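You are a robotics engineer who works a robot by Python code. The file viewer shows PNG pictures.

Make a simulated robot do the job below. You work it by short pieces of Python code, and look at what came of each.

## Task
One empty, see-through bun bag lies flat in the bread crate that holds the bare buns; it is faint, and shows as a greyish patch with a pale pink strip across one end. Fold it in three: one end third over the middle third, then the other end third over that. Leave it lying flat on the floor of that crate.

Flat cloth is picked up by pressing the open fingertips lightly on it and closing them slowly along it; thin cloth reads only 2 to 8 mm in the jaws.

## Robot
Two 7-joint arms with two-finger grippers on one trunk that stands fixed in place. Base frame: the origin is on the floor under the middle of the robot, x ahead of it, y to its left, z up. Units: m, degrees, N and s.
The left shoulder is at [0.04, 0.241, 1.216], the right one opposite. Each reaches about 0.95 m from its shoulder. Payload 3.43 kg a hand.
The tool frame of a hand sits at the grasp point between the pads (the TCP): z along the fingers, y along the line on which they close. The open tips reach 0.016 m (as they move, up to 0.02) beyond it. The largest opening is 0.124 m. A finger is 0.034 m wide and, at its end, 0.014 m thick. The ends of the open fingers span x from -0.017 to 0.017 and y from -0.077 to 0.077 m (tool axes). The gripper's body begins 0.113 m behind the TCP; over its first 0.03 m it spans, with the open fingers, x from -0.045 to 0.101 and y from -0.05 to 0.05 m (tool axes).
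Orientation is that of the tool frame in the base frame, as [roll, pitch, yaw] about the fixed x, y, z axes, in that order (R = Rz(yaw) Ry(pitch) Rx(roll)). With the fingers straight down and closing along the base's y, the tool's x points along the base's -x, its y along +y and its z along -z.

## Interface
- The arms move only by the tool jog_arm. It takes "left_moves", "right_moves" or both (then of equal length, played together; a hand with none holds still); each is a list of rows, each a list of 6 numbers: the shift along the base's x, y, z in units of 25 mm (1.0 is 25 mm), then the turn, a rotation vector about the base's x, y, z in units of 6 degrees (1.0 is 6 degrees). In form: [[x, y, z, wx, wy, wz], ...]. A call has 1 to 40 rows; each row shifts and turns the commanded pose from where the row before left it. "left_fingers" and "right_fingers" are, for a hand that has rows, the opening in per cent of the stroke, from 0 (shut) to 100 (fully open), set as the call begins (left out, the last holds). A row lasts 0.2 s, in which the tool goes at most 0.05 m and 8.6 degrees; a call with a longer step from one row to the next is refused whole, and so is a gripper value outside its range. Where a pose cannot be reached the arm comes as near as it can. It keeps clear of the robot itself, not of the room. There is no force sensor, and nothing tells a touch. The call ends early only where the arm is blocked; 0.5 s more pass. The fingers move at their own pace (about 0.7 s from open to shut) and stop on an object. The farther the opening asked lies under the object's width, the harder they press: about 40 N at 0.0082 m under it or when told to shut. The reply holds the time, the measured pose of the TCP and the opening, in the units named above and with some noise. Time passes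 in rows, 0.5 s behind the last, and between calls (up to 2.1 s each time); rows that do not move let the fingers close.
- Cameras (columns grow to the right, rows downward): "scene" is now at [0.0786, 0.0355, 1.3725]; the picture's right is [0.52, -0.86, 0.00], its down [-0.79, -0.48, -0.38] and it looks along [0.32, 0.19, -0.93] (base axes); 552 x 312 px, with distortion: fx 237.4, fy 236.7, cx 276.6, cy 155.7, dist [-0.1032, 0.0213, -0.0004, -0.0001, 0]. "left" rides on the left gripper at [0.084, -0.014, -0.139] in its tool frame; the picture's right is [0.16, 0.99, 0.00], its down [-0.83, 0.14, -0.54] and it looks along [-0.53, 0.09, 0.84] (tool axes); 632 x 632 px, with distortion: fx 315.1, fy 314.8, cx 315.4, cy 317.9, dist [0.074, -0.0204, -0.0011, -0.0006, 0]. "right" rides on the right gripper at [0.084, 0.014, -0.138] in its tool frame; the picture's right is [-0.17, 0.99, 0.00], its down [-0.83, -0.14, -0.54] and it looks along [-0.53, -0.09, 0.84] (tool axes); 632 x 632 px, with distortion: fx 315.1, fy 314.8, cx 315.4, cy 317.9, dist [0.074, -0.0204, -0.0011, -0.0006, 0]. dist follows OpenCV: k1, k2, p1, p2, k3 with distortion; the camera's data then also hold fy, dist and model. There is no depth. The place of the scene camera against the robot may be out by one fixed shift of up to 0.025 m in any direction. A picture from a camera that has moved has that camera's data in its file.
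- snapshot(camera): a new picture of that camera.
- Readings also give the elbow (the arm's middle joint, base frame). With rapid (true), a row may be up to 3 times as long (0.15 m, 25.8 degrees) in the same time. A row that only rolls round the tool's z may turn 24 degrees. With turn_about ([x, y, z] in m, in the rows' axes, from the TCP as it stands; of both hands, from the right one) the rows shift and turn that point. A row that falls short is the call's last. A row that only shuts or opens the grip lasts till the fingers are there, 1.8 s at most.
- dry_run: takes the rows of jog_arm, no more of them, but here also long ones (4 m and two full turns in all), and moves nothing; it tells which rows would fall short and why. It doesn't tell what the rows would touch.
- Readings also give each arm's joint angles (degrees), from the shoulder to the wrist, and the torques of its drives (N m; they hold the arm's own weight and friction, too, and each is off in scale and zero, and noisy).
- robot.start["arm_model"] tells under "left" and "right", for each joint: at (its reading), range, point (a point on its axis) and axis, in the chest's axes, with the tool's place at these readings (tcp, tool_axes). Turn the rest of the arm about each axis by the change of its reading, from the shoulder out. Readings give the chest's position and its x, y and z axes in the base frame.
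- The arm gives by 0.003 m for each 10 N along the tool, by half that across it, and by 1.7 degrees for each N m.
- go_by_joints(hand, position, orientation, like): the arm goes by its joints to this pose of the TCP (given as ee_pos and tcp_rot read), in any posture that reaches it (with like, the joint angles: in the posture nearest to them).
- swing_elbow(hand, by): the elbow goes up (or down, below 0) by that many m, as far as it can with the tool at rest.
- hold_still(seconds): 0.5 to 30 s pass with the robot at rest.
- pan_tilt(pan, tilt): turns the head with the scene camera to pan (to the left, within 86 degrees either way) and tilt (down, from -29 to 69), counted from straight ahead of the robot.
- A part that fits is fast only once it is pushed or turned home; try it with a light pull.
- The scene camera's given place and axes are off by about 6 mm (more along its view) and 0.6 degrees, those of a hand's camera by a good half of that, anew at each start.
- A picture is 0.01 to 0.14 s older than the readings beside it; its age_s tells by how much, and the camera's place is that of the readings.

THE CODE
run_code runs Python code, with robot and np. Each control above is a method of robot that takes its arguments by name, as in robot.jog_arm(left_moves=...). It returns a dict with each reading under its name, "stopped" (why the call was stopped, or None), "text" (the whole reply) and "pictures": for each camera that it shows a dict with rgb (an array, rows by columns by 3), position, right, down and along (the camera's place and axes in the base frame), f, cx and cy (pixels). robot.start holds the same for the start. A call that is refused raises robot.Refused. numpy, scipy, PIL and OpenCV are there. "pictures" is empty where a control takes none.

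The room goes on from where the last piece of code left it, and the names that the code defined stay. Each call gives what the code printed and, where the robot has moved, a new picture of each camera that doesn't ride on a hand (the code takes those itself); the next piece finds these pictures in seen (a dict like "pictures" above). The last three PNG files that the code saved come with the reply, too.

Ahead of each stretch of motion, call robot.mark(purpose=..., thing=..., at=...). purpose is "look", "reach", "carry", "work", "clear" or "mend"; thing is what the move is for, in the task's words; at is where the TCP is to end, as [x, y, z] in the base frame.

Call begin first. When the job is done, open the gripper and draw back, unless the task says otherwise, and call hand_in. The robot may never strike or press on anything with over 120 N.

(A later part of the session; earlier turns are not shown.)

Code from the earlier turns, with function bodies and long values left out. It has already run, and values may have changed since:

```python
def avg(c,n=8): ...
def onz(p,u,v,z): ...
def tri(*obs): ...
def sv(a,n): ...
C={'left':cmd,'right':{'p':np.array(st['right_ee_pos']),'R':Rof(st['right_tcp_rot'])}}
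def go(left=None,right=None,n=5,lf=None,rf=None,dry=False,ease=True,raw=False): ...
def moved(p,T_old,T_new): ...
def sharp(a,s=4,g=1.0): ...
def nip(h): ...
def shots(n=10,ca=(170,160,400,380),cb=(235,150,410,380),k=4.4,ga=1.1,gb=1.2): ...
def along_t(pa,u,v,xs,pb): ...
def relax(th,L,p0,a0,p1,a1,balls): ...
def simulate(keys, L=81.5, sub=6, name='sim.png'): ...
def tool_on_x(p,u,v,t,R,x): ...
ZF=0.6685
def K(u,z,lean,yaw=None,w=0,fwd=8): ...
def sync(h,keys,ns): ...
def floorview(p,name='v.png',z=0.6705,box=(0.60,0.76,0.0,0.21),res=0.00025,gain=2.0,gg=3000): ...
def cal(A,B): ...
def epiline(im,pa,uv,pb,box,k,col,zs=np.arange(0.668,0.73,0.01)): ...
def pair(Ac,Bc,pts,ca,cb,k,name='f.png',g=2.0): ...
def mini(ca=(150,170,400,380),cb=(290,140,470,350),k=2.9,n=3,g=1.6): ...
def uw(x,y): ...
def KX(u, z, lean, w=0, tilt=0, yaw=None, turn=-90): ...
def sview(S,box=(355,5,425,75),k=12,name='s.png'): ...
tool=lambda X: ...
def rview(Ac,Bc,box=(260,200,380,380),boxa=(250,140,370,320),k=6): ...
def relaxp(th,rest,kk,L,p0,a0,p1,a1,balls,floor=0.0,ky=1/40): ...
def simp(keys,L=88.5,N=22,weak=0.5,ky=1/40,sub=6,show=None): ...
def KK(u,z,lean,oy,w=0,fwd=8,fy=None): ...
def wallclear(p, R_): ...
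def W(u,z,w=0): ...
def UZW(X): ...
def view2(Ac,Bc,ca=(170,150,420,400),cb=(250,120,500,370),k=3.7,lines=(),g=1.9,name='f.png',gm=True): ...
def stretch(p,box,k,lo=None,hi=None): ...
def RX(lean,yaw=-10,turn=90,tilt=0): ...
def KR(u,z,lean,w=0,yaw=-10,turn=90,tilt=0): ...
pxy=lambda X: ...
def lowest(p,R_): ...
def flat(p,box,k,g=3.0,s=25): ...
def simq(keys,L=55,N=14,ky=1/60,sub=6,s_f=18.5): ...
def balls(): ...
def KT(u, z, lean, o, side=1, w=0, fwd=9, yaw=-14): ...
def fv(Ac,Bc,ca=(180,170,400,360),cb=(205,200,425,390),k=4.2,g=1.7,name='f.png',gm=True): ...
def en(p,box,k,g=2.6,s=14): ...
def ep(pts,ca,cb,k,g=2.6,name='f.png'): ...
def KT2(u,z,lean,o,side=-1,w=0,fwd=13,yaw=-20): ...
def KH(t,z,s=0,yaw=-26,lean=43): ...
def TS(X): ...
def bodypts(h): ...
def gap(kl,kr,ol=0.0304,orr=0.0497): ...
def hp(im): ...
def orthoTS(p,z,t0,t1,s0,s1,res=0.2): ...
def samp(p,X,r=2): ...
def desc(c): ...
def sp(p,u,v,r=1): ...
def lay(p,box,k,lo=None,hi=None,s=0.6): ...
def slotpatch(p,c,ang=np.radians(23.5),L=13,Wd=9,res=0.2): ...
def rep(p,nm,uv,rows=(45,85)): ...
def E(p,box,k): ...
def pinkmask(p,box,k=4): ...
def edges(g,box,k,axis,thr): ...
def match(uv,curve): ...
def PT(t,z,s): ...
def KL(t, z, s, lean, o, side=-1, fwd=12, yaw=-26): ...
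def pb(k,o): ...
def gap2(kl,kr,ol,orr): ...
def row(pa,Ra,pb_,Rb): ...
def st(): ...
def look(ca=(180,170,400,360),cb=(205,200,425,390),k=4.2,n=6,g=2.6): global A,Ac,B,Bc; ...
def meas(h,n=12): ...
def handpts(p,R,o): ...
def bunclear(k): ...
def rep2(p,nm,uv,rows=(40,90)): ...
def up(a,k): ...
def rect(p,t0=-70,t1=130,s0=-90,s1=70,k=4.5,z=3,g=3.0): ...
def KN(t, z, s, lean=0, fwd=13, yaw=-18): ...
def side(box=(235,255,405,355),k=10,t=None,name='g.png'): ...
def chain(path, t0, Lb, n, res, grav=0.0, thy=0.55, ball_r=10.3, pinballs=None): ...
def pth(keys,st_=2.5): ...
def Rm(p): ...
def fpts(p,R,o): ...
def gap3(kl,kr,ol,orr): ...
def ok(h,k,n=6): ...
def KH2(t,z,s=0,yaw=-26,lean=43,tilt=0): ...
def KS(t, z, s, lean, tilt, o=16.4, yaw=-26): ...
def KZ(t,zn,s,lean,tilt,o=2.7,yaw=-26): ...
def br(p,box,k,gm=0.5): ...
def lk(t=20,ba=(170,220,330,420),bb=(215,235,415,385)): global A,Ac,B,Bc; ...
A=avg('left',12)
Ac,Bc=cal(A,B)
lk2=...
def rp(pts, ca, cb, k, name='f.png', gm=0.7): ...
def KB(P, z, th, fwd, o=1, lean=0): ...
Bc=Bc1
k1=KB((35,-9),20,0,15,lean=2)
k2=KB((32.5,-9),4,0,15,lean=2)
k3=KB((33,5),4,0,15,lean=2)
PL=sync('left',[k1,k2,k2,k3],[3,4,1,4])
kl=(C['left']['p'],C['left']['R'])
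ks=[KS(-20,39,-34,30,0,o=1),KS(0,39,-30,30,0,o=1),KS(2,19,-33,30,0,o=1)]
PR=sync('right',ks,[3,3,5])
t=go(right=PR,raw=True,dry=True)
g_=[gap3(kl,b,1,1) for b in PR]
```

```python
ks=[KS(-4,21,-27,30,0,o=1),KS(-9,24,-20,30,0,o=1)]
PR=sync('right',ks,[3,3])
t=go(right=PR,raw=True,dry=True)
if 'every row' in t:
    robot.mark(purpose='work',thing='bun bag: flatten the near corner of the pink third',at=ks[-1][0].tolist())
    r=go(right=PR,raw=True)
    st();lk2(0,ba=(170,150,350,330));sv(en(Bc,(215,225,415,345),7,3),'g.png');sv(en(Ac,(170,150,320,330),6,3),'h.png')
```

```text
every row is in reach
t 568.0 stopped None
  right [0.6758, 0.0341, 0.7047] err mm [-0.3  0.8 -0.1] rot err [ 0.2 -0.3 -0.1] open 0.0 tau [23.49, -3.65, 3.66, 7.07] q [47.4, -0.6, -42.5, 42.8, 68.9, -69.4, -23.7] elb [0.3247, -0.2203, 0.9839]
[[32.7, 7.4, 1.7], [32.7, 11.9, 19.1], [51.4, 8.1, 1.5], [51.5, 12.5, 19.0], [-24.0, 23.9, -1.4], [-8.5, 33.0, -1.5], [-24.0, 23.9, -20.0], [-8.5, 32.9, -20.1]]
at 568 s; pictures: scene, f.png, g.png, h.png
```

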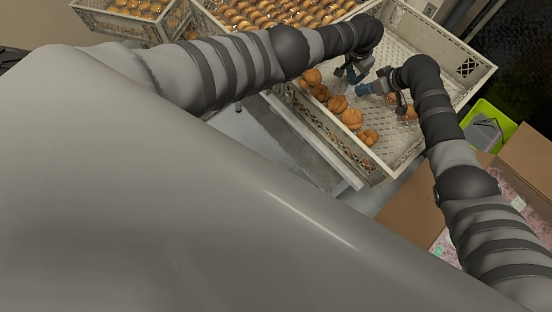

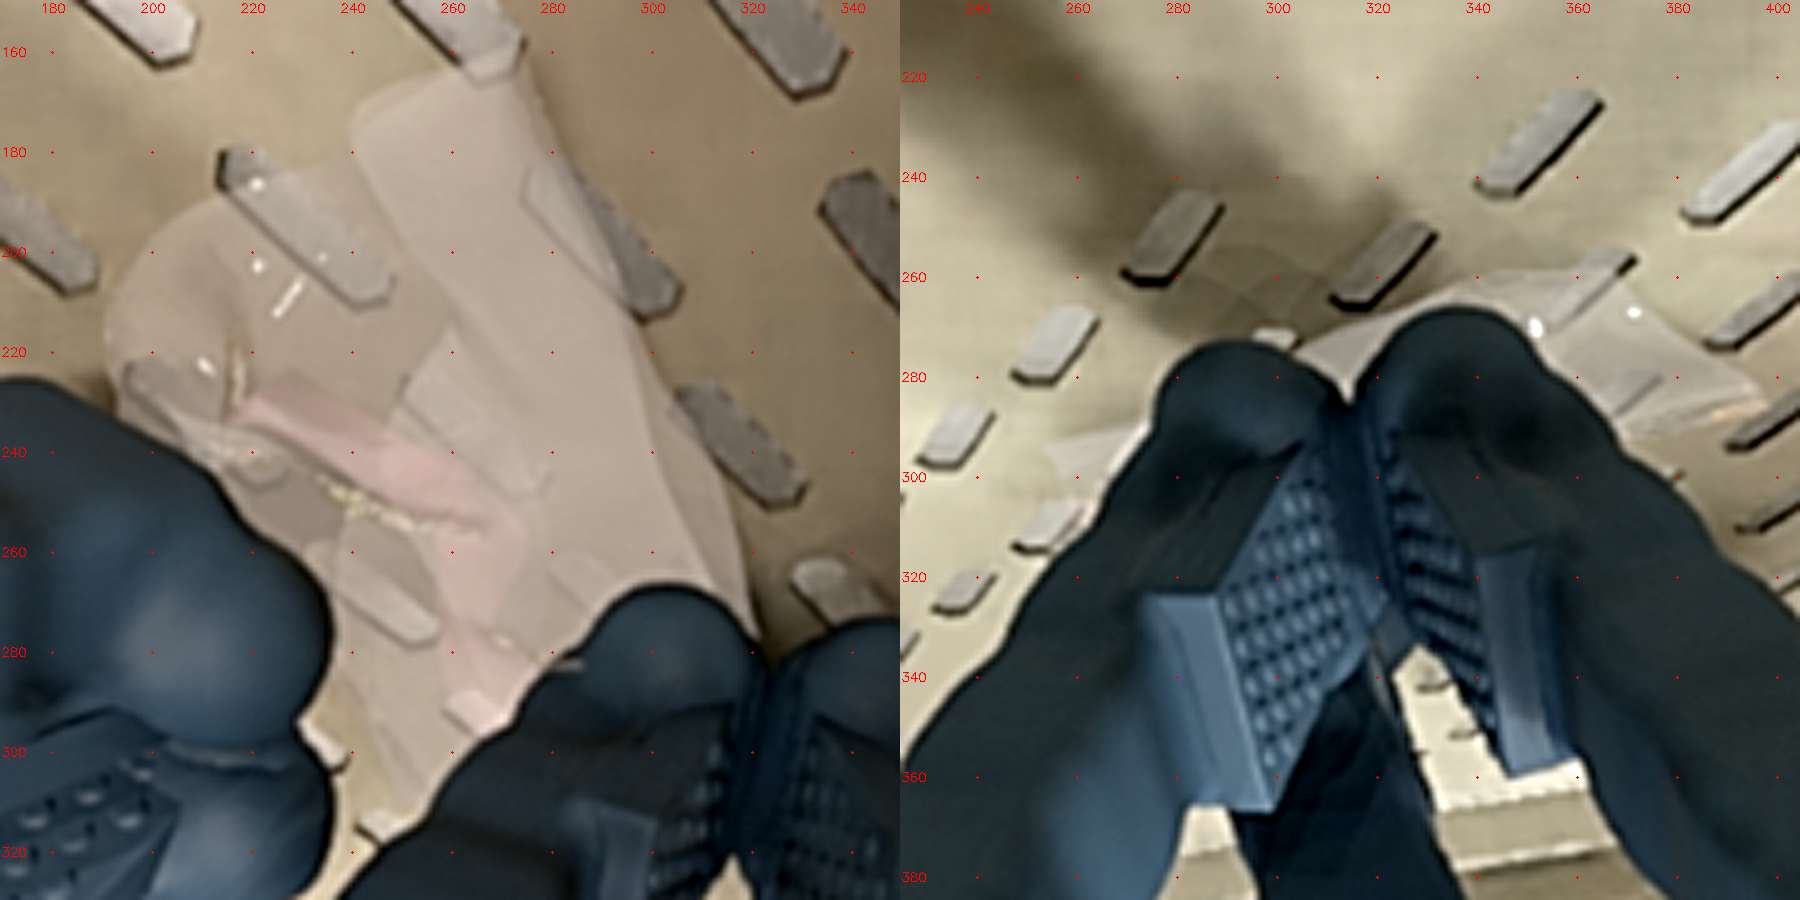

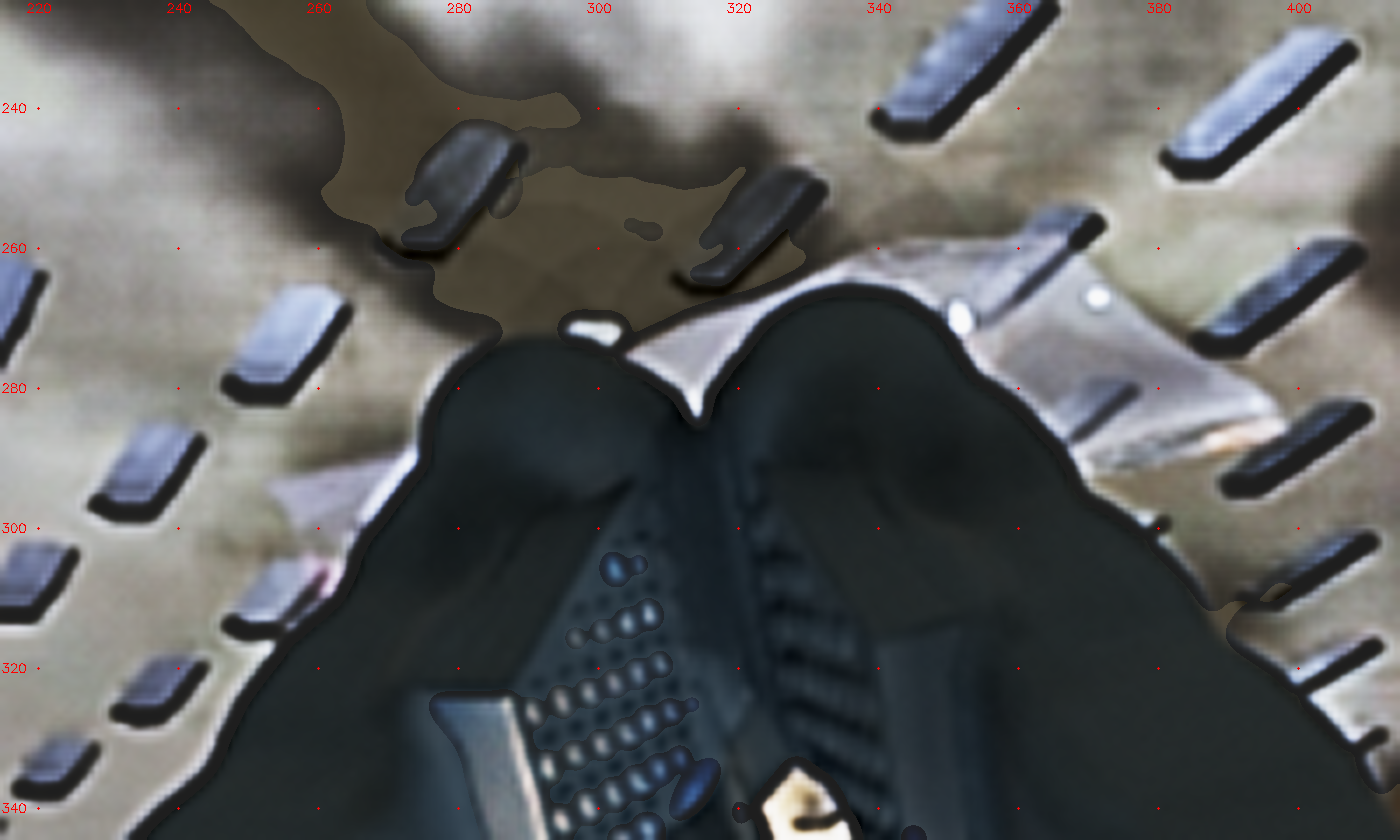

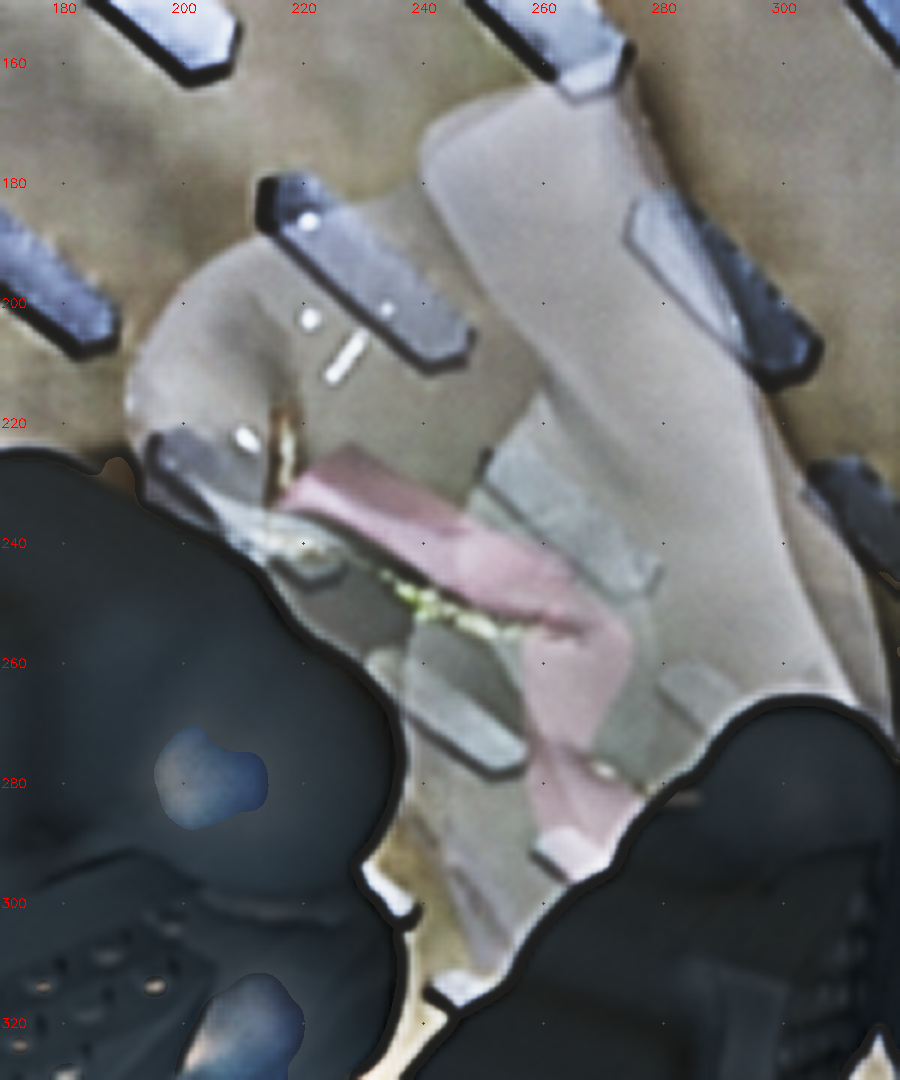

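```python
ks=[KS(-4,34,-27,30,0,o=1),KS(1,31,-31,30,0,o=1),KS(1,14,-31,30,0,o=1),KS(1,6.5,-31,30,0,o=1)]
PR=sync('right',ks,[2,2,3,3])
t=go(right=PR,raw=True,dry=True);g_=[gap3(kl,b,1,1) for b in PR];print(g_[3:])
if 'every row' in t and min(x[1] for x in g_)>5:
    robot.mark(purpose='work',thing='bun bag: crease the second fold',at=ks[-1][0].tolist())
    r=go(right=PR,raw=True)
    st();lk2(0,ba=(170,150,350,330));sv(en(Bc,(215,225,415,345),7,3),'g.png');sv(en(Ac,(170,150,320,330),6,3),'h.png')
```

```text
every row is in reach
[(11.4, 9.3), (11.8, 9.0), (12.2, 8.8), (12.1, 9.0), (12.3, 9.2), (12.5, 9.5), (12.7, 9.7)]
t 570.3 stopped None
  right [0.6703, 0.0485, 0.6885] err mm [-0.3  1.3  1.2] rot err [ 0.2 -0.3 -0.1] open 0.0 tau [21.74, -3.58, 3.19, 6.27] q [47.4, -3.0, -42.8, 38.8, 67.5, -66.0, -25.8] elb [0.325, -0.1988, 0.9884]
[[32.7, 7.5, 1.7], [32.7, 12.0, 19.1], [51.4, 8.2, 1.5], [51.5, 12.6, 19.0], [-13.4, 7.7, -12.7], [2.1, 16.8, -12.7], [-13.4, 7.7, -31.3], [2.1, 16.7, -31.3]]
at 570 s; pictures: scene, f.png, g.png, h.png
```

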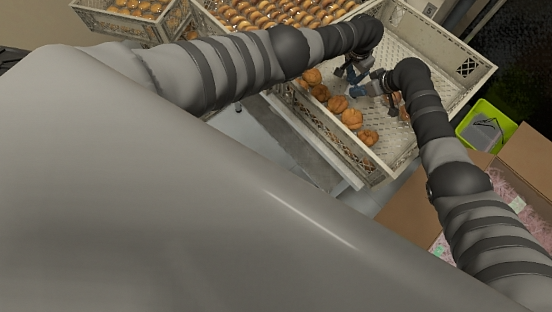

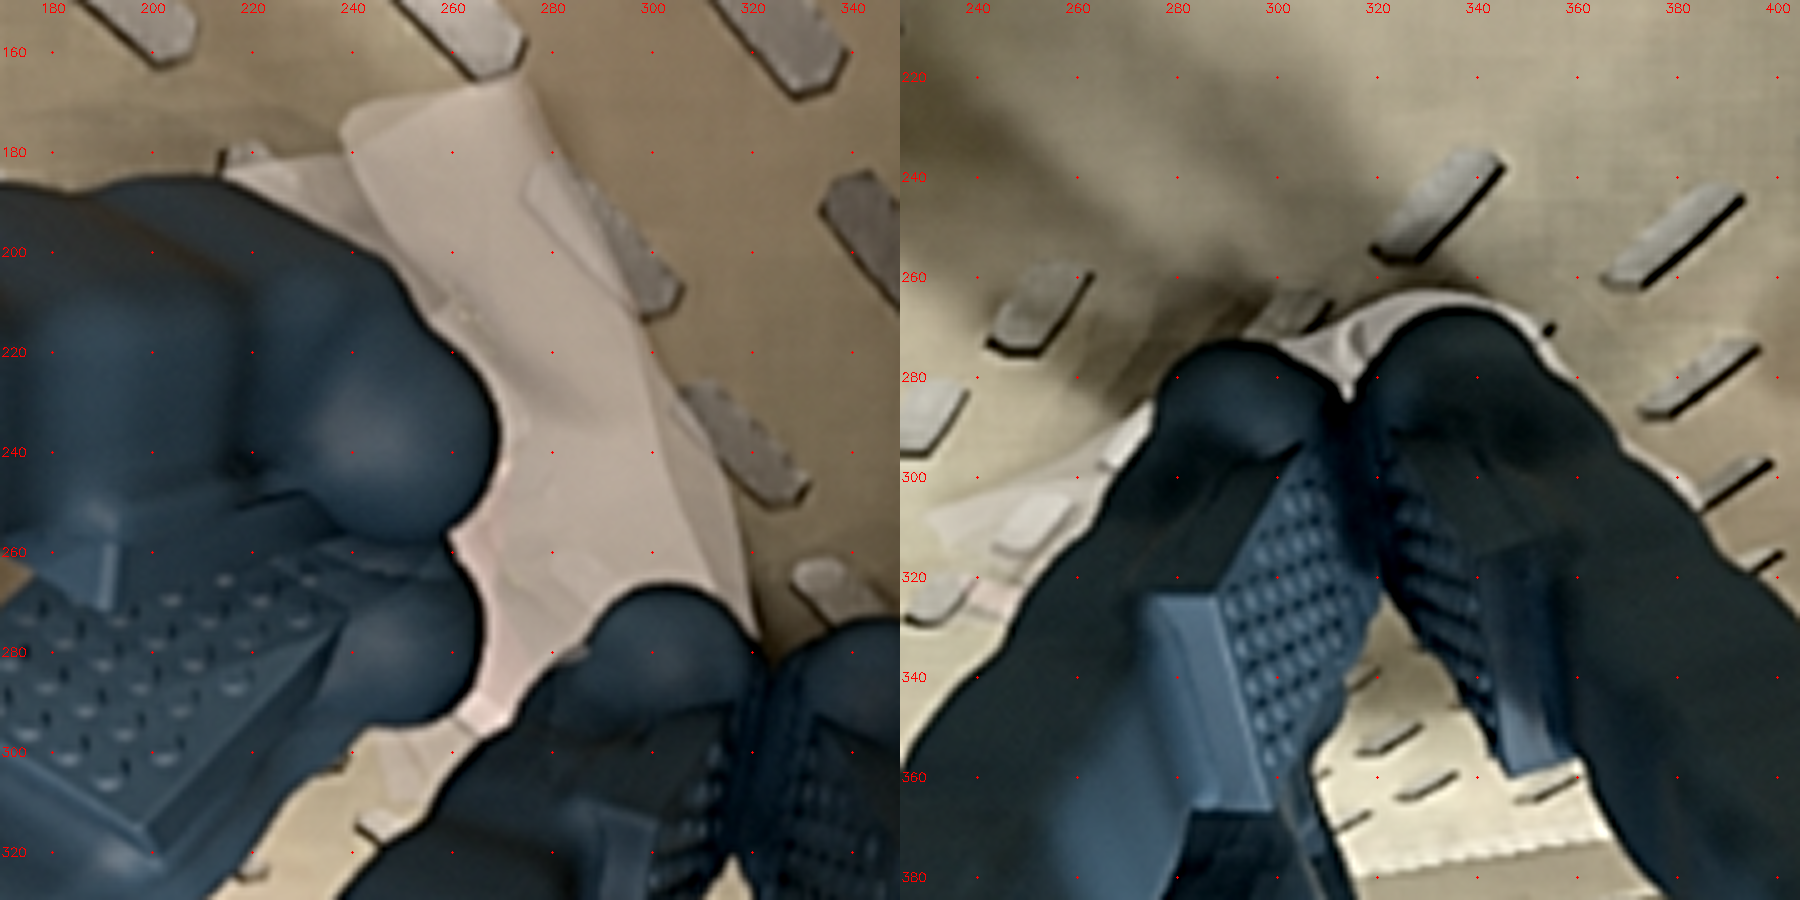

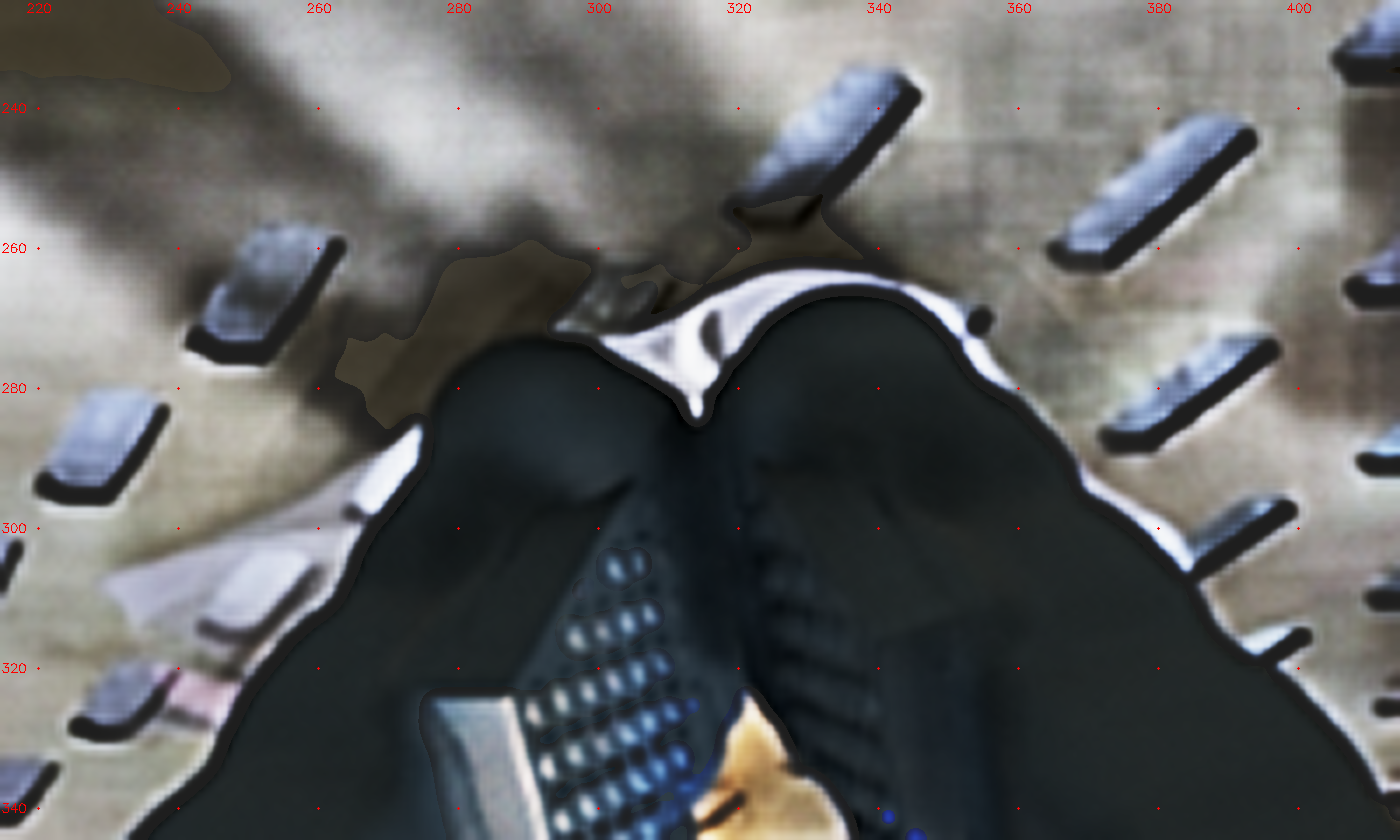

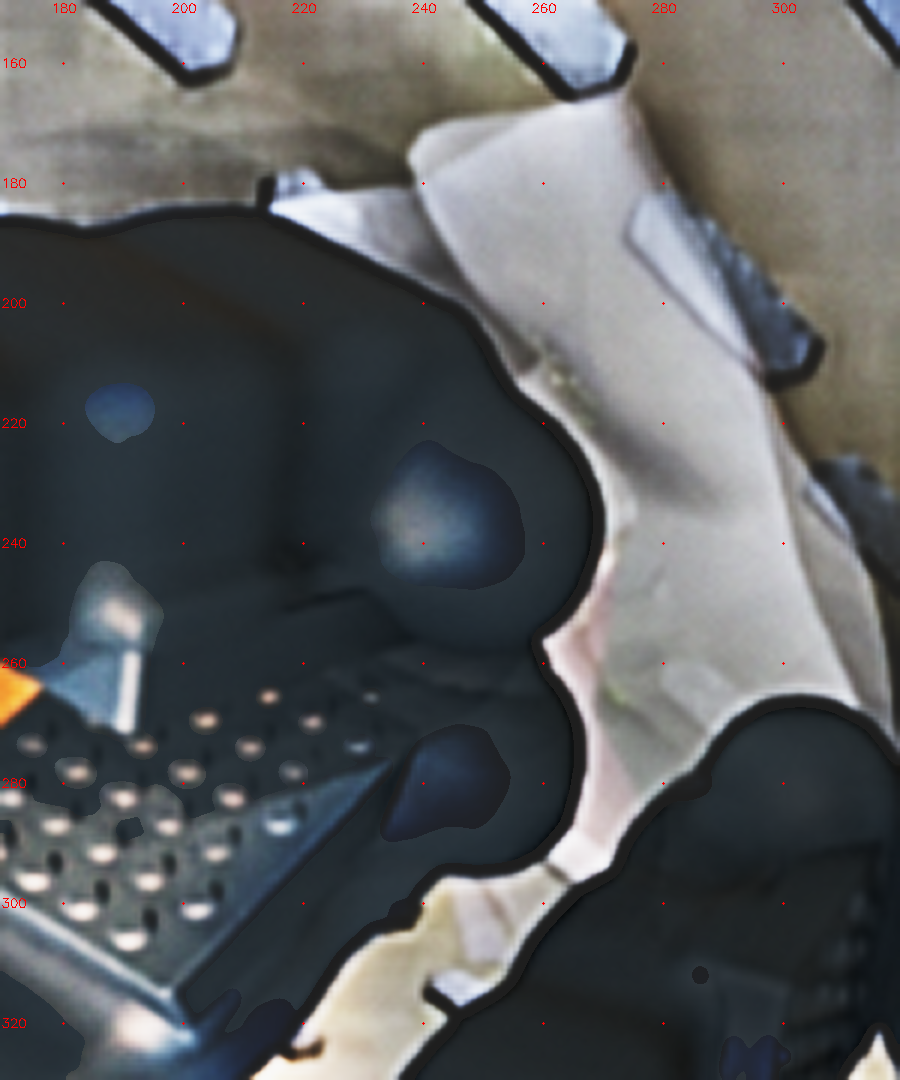

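```python
robot.mark(purpose='work',thing='bun bag: crease the second fold',at=KS(1,3.5,-31,30,0,o=1)[0].tolist())
r=go(right=sync('right',[KS(1,3.5,-31,30,0,o=1)],[2]),raw=True);st()
Bc=cal(A,avg('right',6))[1]
for uv in [(330,263),(312,271),(350,270),(275,286),(255,298),(230,308)]: print(uv,TS(onz(Bc,*uv,ZF+0.002)))
```

```text
t 571.1 stopped None
  right [0.6707, 0.0486, 0.6882] err mm [0.1 1.4 3.9] rot err [ 0.3 -0.3 -0.1] open 0.0 tau [18.0, -2.33, 1.74, 4.76] q [47.5, -3.1, -42.7, 38.3, 67.5, -65.8, -26.1] elb [0.3259, -0.199, 0.9877]
[[32.7, 7.5, 1.6], [32.7, 12.0, 19.1], [51.4, 8.2, 1.4], [51.5, 12.7, 18.9], [-13.2, 7.4, -12.4], [2.4, 16.5, -12.4], [-13.1, 7.4, -31.0], [2.4, 16.5, -31.0]]
(330, 263) [-24.7   2.  -32.5]
(312, 271) [-20.4   2.  -22.8]
(350, 270) [-16.1   2.  -42.1]
(275, 286) [-11.9   2.   -1.1]
(255, 298) [-2.8  2.  13.1]
(230, 308) [ 4.2  2.  30.6]
at 571 s; pictures: scene
```

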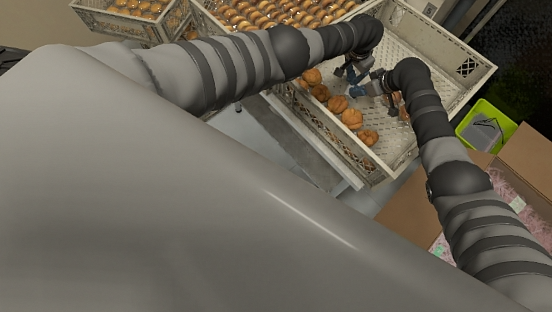

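```python
def RB(t,z,s,lean=30,tilt=0,o=1,yaw=-26):
    # right hand: rear ball of the near finger at t,z,s
    k=KS(t,z,s,lean,tilt,o=o,yaw=yaw);b=k[0]+k[1].apply([0.009,o/2000+0.0093,0.009]);return (k[0]+PT(t,z,s)-b,k[1])
print(pb(RB(-20,3.5,-29),1))
D2=[RB(-14,19,-31),RB(-21,19,-30,tilt=3),RB(-21,3.5,-30,tilt=3),RB(-21,3.5,-30,tilt=3)]
D3=[RB(-21,22,-29,tilt=3),RB(-11,24,-6,32,3),RB(-10.5,3.5,-6,32,3),RB(-10.5,3.5,-6,32,3)]
PR=sync('right',D2+D3,[2,2,3,1,2,3,4,1])
t=go(right=PR,raw=True,dry=True);g_=[gap3(kl,b,1,1) for b in PR];print(g_[-6:])
if 'every row' in t and min(x[1] for x in g_)>4:
    robot.mark(purpose='work',thing='bun bag: crease the second fold',at=D3[-1][0].tolist())
    r=go(right=PR,raw=True)
    st();lk2(0,ba=(170,150,350,330));sv(en(Bc,(235,225,435,345),7,3),'g.png');sv(en(Ac,(170,150,320,330),6,3),'h.png')
```

```text
[[-20.0, 3.5, -9.4], [-4.4, 12.5, -9.4], [-20.0, 3.5, -29.0], [-4.4, 12.5, -29.0]]
every row is in reach
[(8.4, 10.0), (8.4, 10.0), (8.5, 9.7), (8.9, 9.9), (8.7, 9.8), (8.7, 9.8)]
t 574.8 stopped None
  right [0.6942, 0.0412, 0.6889] err mm [0.1 1.7 4.1] rot err [ 0.4 -0.3  0.1] open 0.0 tau [19.79, -3.75, 1.85, 4.95] q [49.6, -4.4, -41.2, 32.0, 66.9, -59.6, -32.4] elb [0.3327, -0.1922, 0.9956]
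[[32.7, 7.4, 1.5], [32.7, 11.9, 18.9], [51.5, 8.1, 1.3], [51.5, 12.6, 18.8], [-9.3, 8.4, 12.4], [5.9, 18.1, 12.3], [-8.8, 7.6, -6.2], [6.4, 17.2, -6.2]]
at 575 s; pictures: scene, f.png, g.png, h.png
```

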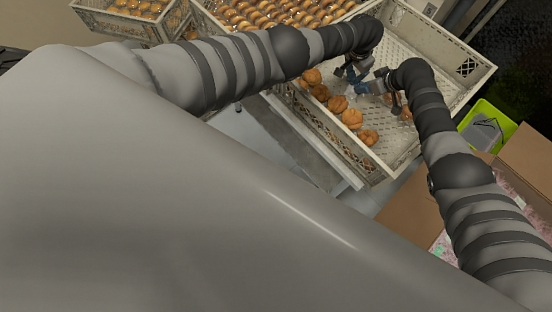

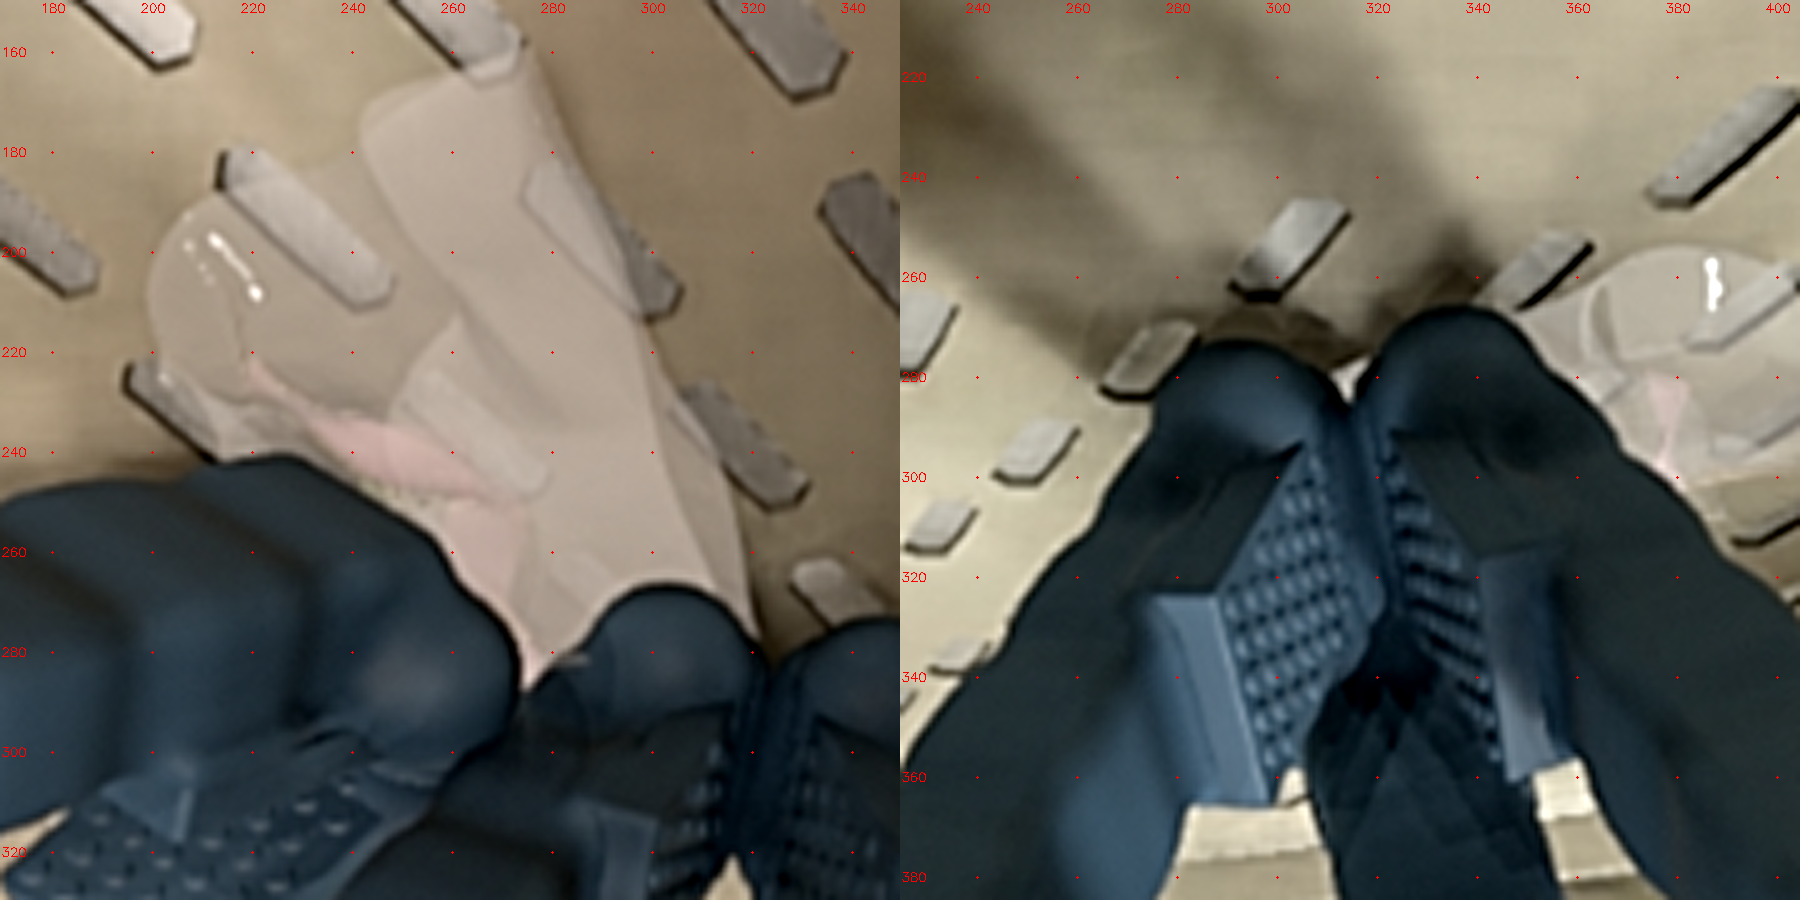

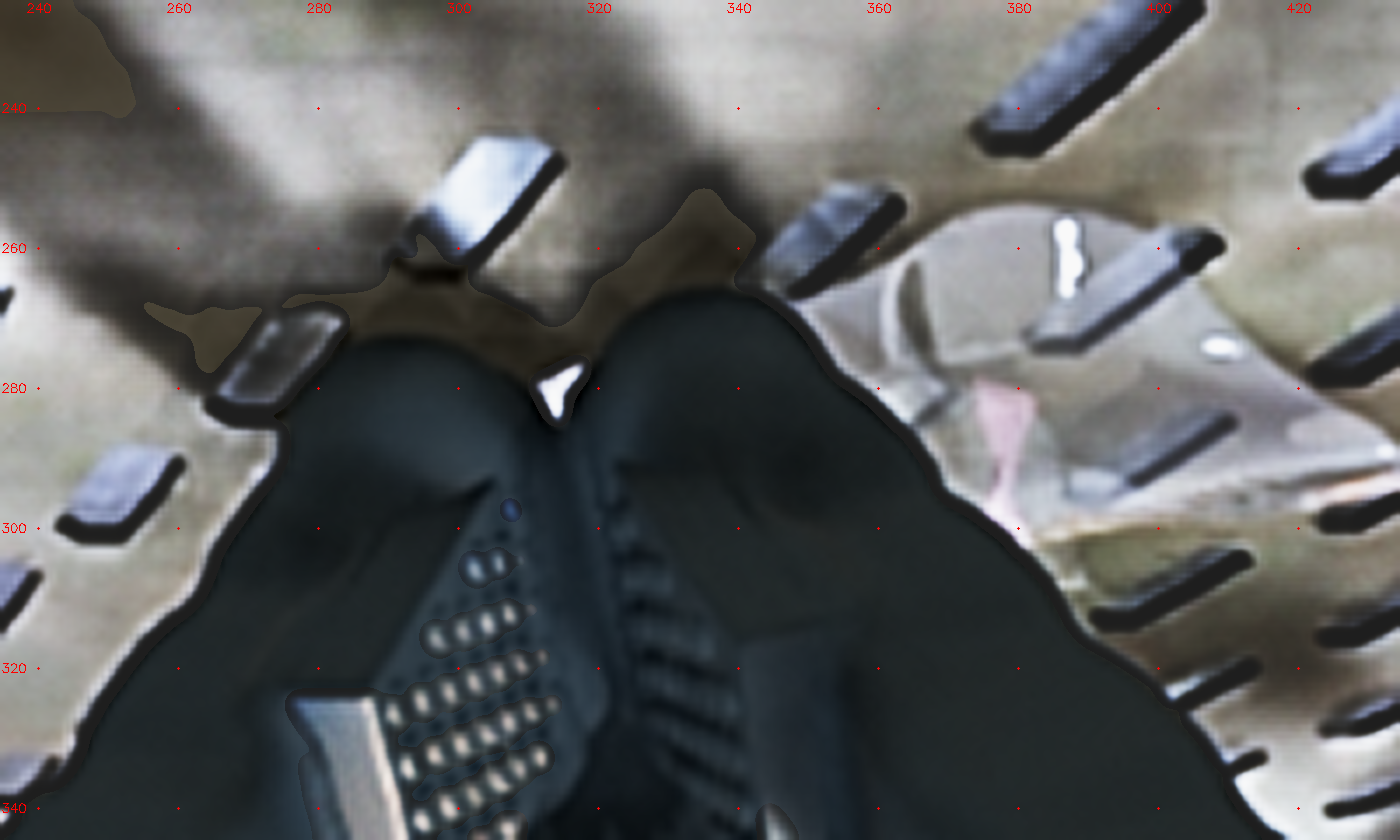

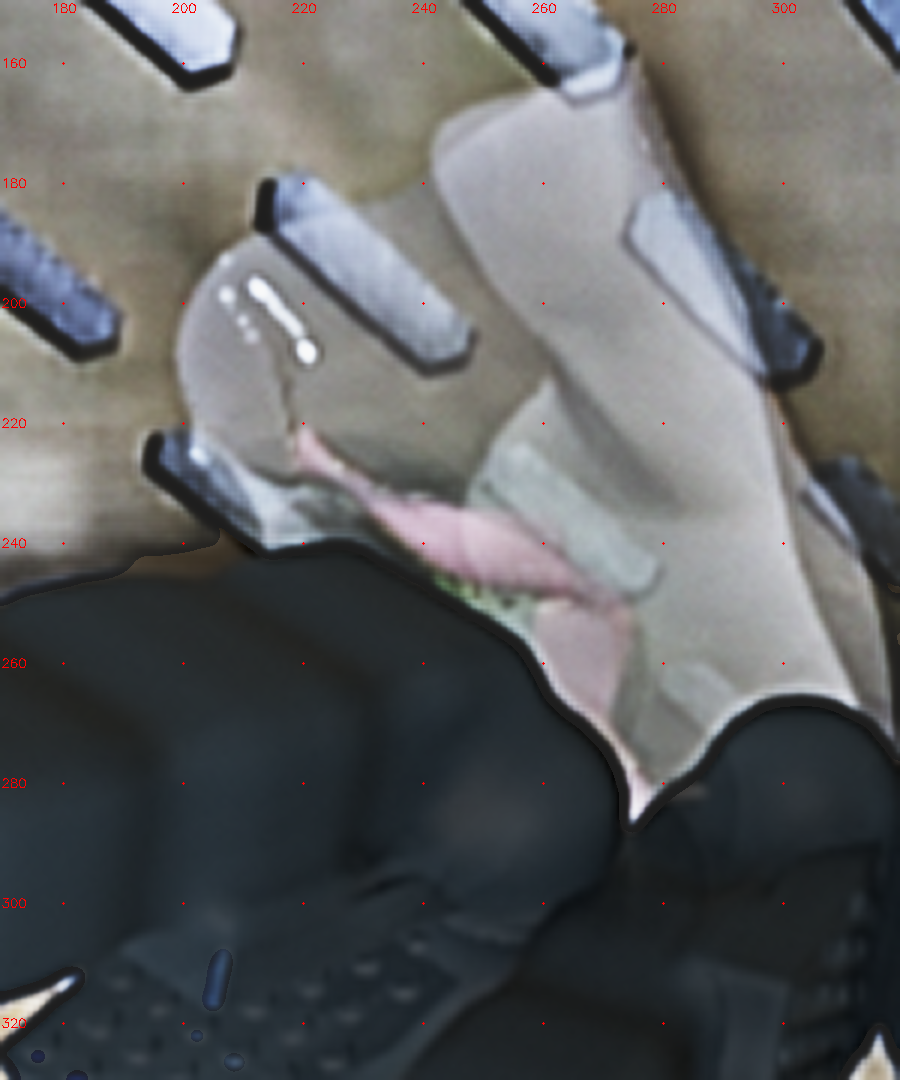

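```python
rp([(378,280),(377,296),(378,254),(366,262),(365,276),(388,293),(433,291),(420,286)],(180,150,300,270),(340,235,445,325),7.5)
X,e=tri((Ac,219,223),(Bc,378,280));print(TS(X),e)
sv(en(Bc,(340,235,470,335),9,3),'g.png')
```

```text
[ -9.9   8.7 -28.5] [array([-0.6, -2. ]), array([-1.3,  1.1])]
at 575 s; pictures: f.png, g.png
```

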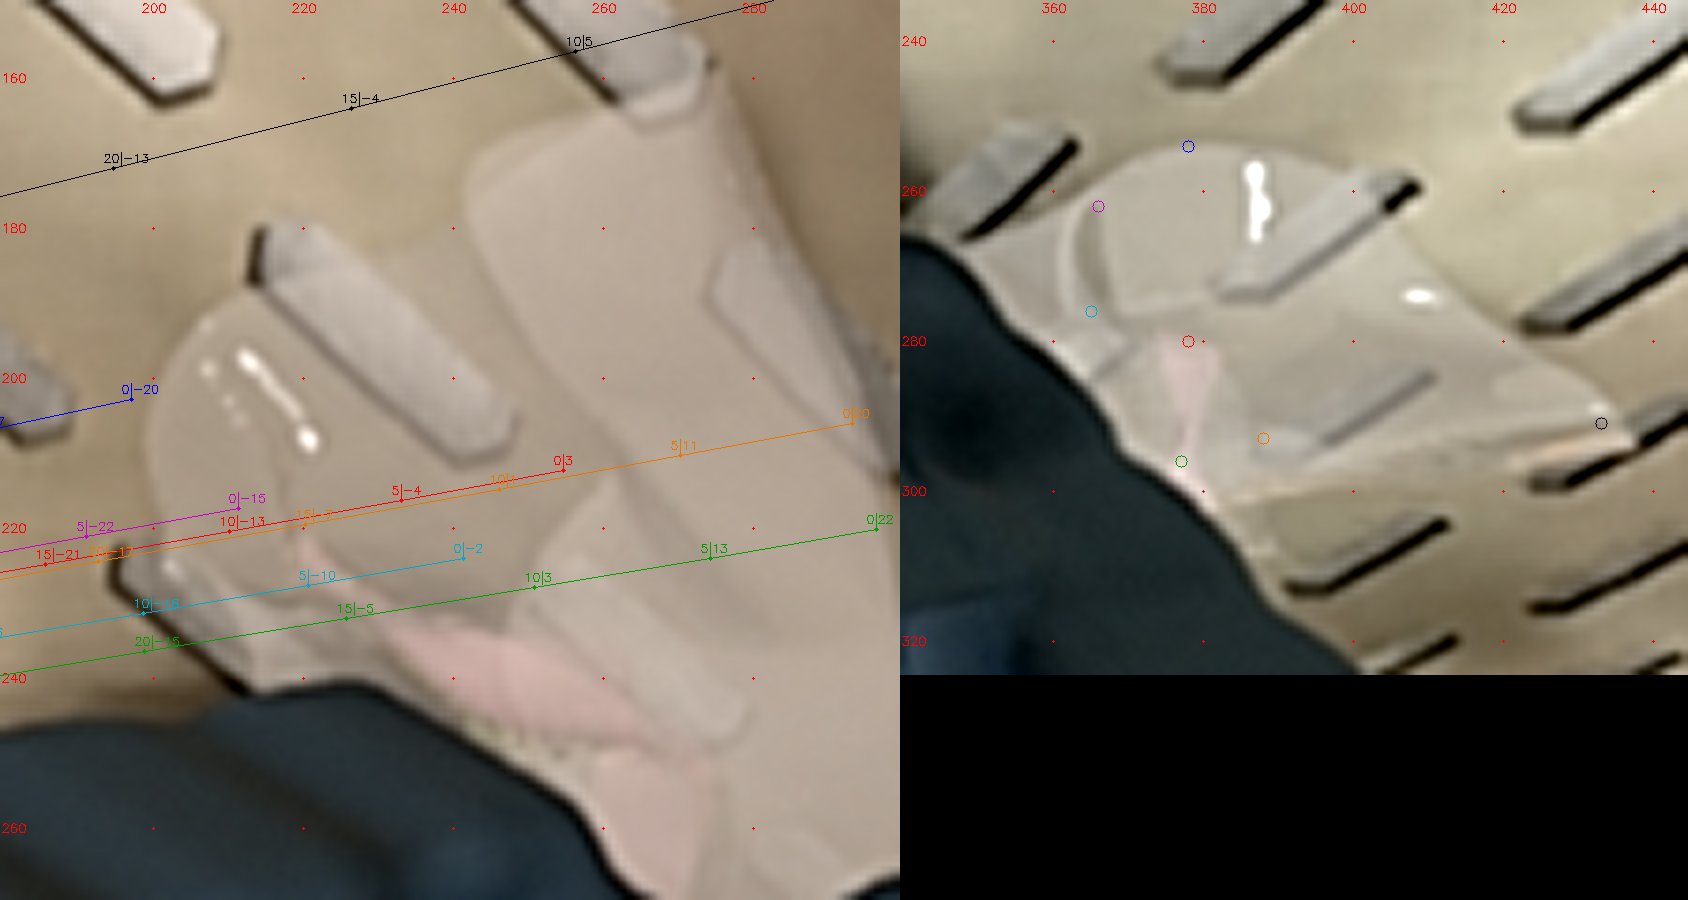

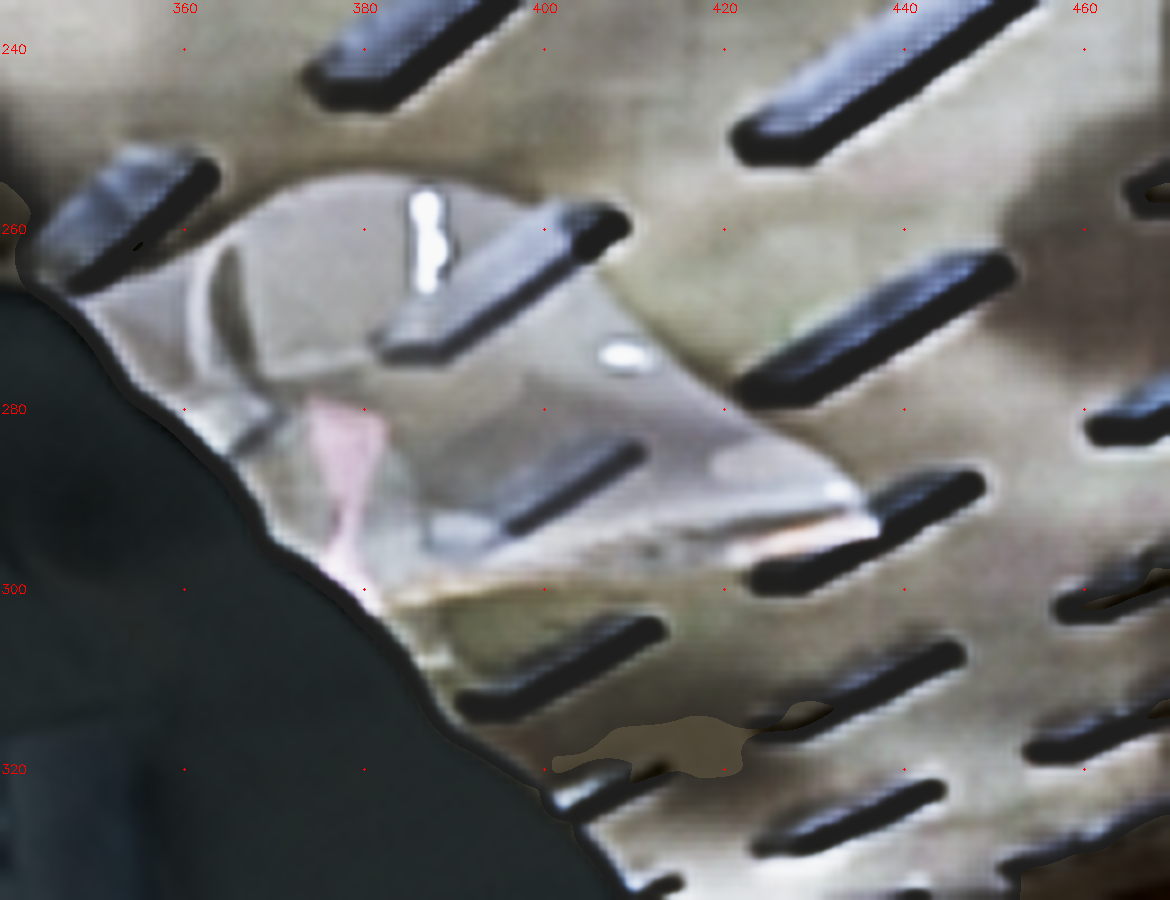

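```python
k1=KB((34,5),17,0,15,lean=2);k2=KB((54,-8),30,0,15,lean=0)
PL=sync('left',[k1,k2],[2,4])
t=go(left=PL,raw=True,dry=True);print(wallclear(*k2))
if 'every row' in t:
    robot.mark(purpose='clear',thing='bun bag: take the pin off',at=k2[0].tolist())
    r=go(left=PL,raw=True)
    st();lk2(0,ba=(130,150,310,330));sv(en(Bc,(215,235,445,355),7,3),'g.png');sv(en(Ac,(150,145,300,325),6,3),'h.png')
```

```text
every row is in reach
(23, 266)
t 576.5 stopped None
  left [0.7184, 0.1077, 0.7119] err mm [-2.7  1.6  2.4] rot err [0.5 0.2 0.5] open 0.0002 tau [27.78, 0.16, 5.0, 7.44] q [55.3, 2.8, -46.2, 34.7, 61.2, -78.6, 18.6] elb [0.3549, 0.2375, 1.0268]
[[54.7, 32.4, -11.1], [54.8, 36.9, 6.3], [73.4, 32.5, -11.3], [73.6, 37.0, 6.1], [-8.6, 8.4, 12.8], [6.5, 18.1, 12.7], [-8.2, 7.6, -5.8], [7.0, 17.2, -5.9]]
at 577 s; pictures: scene, f.png, g.png, h.png
```

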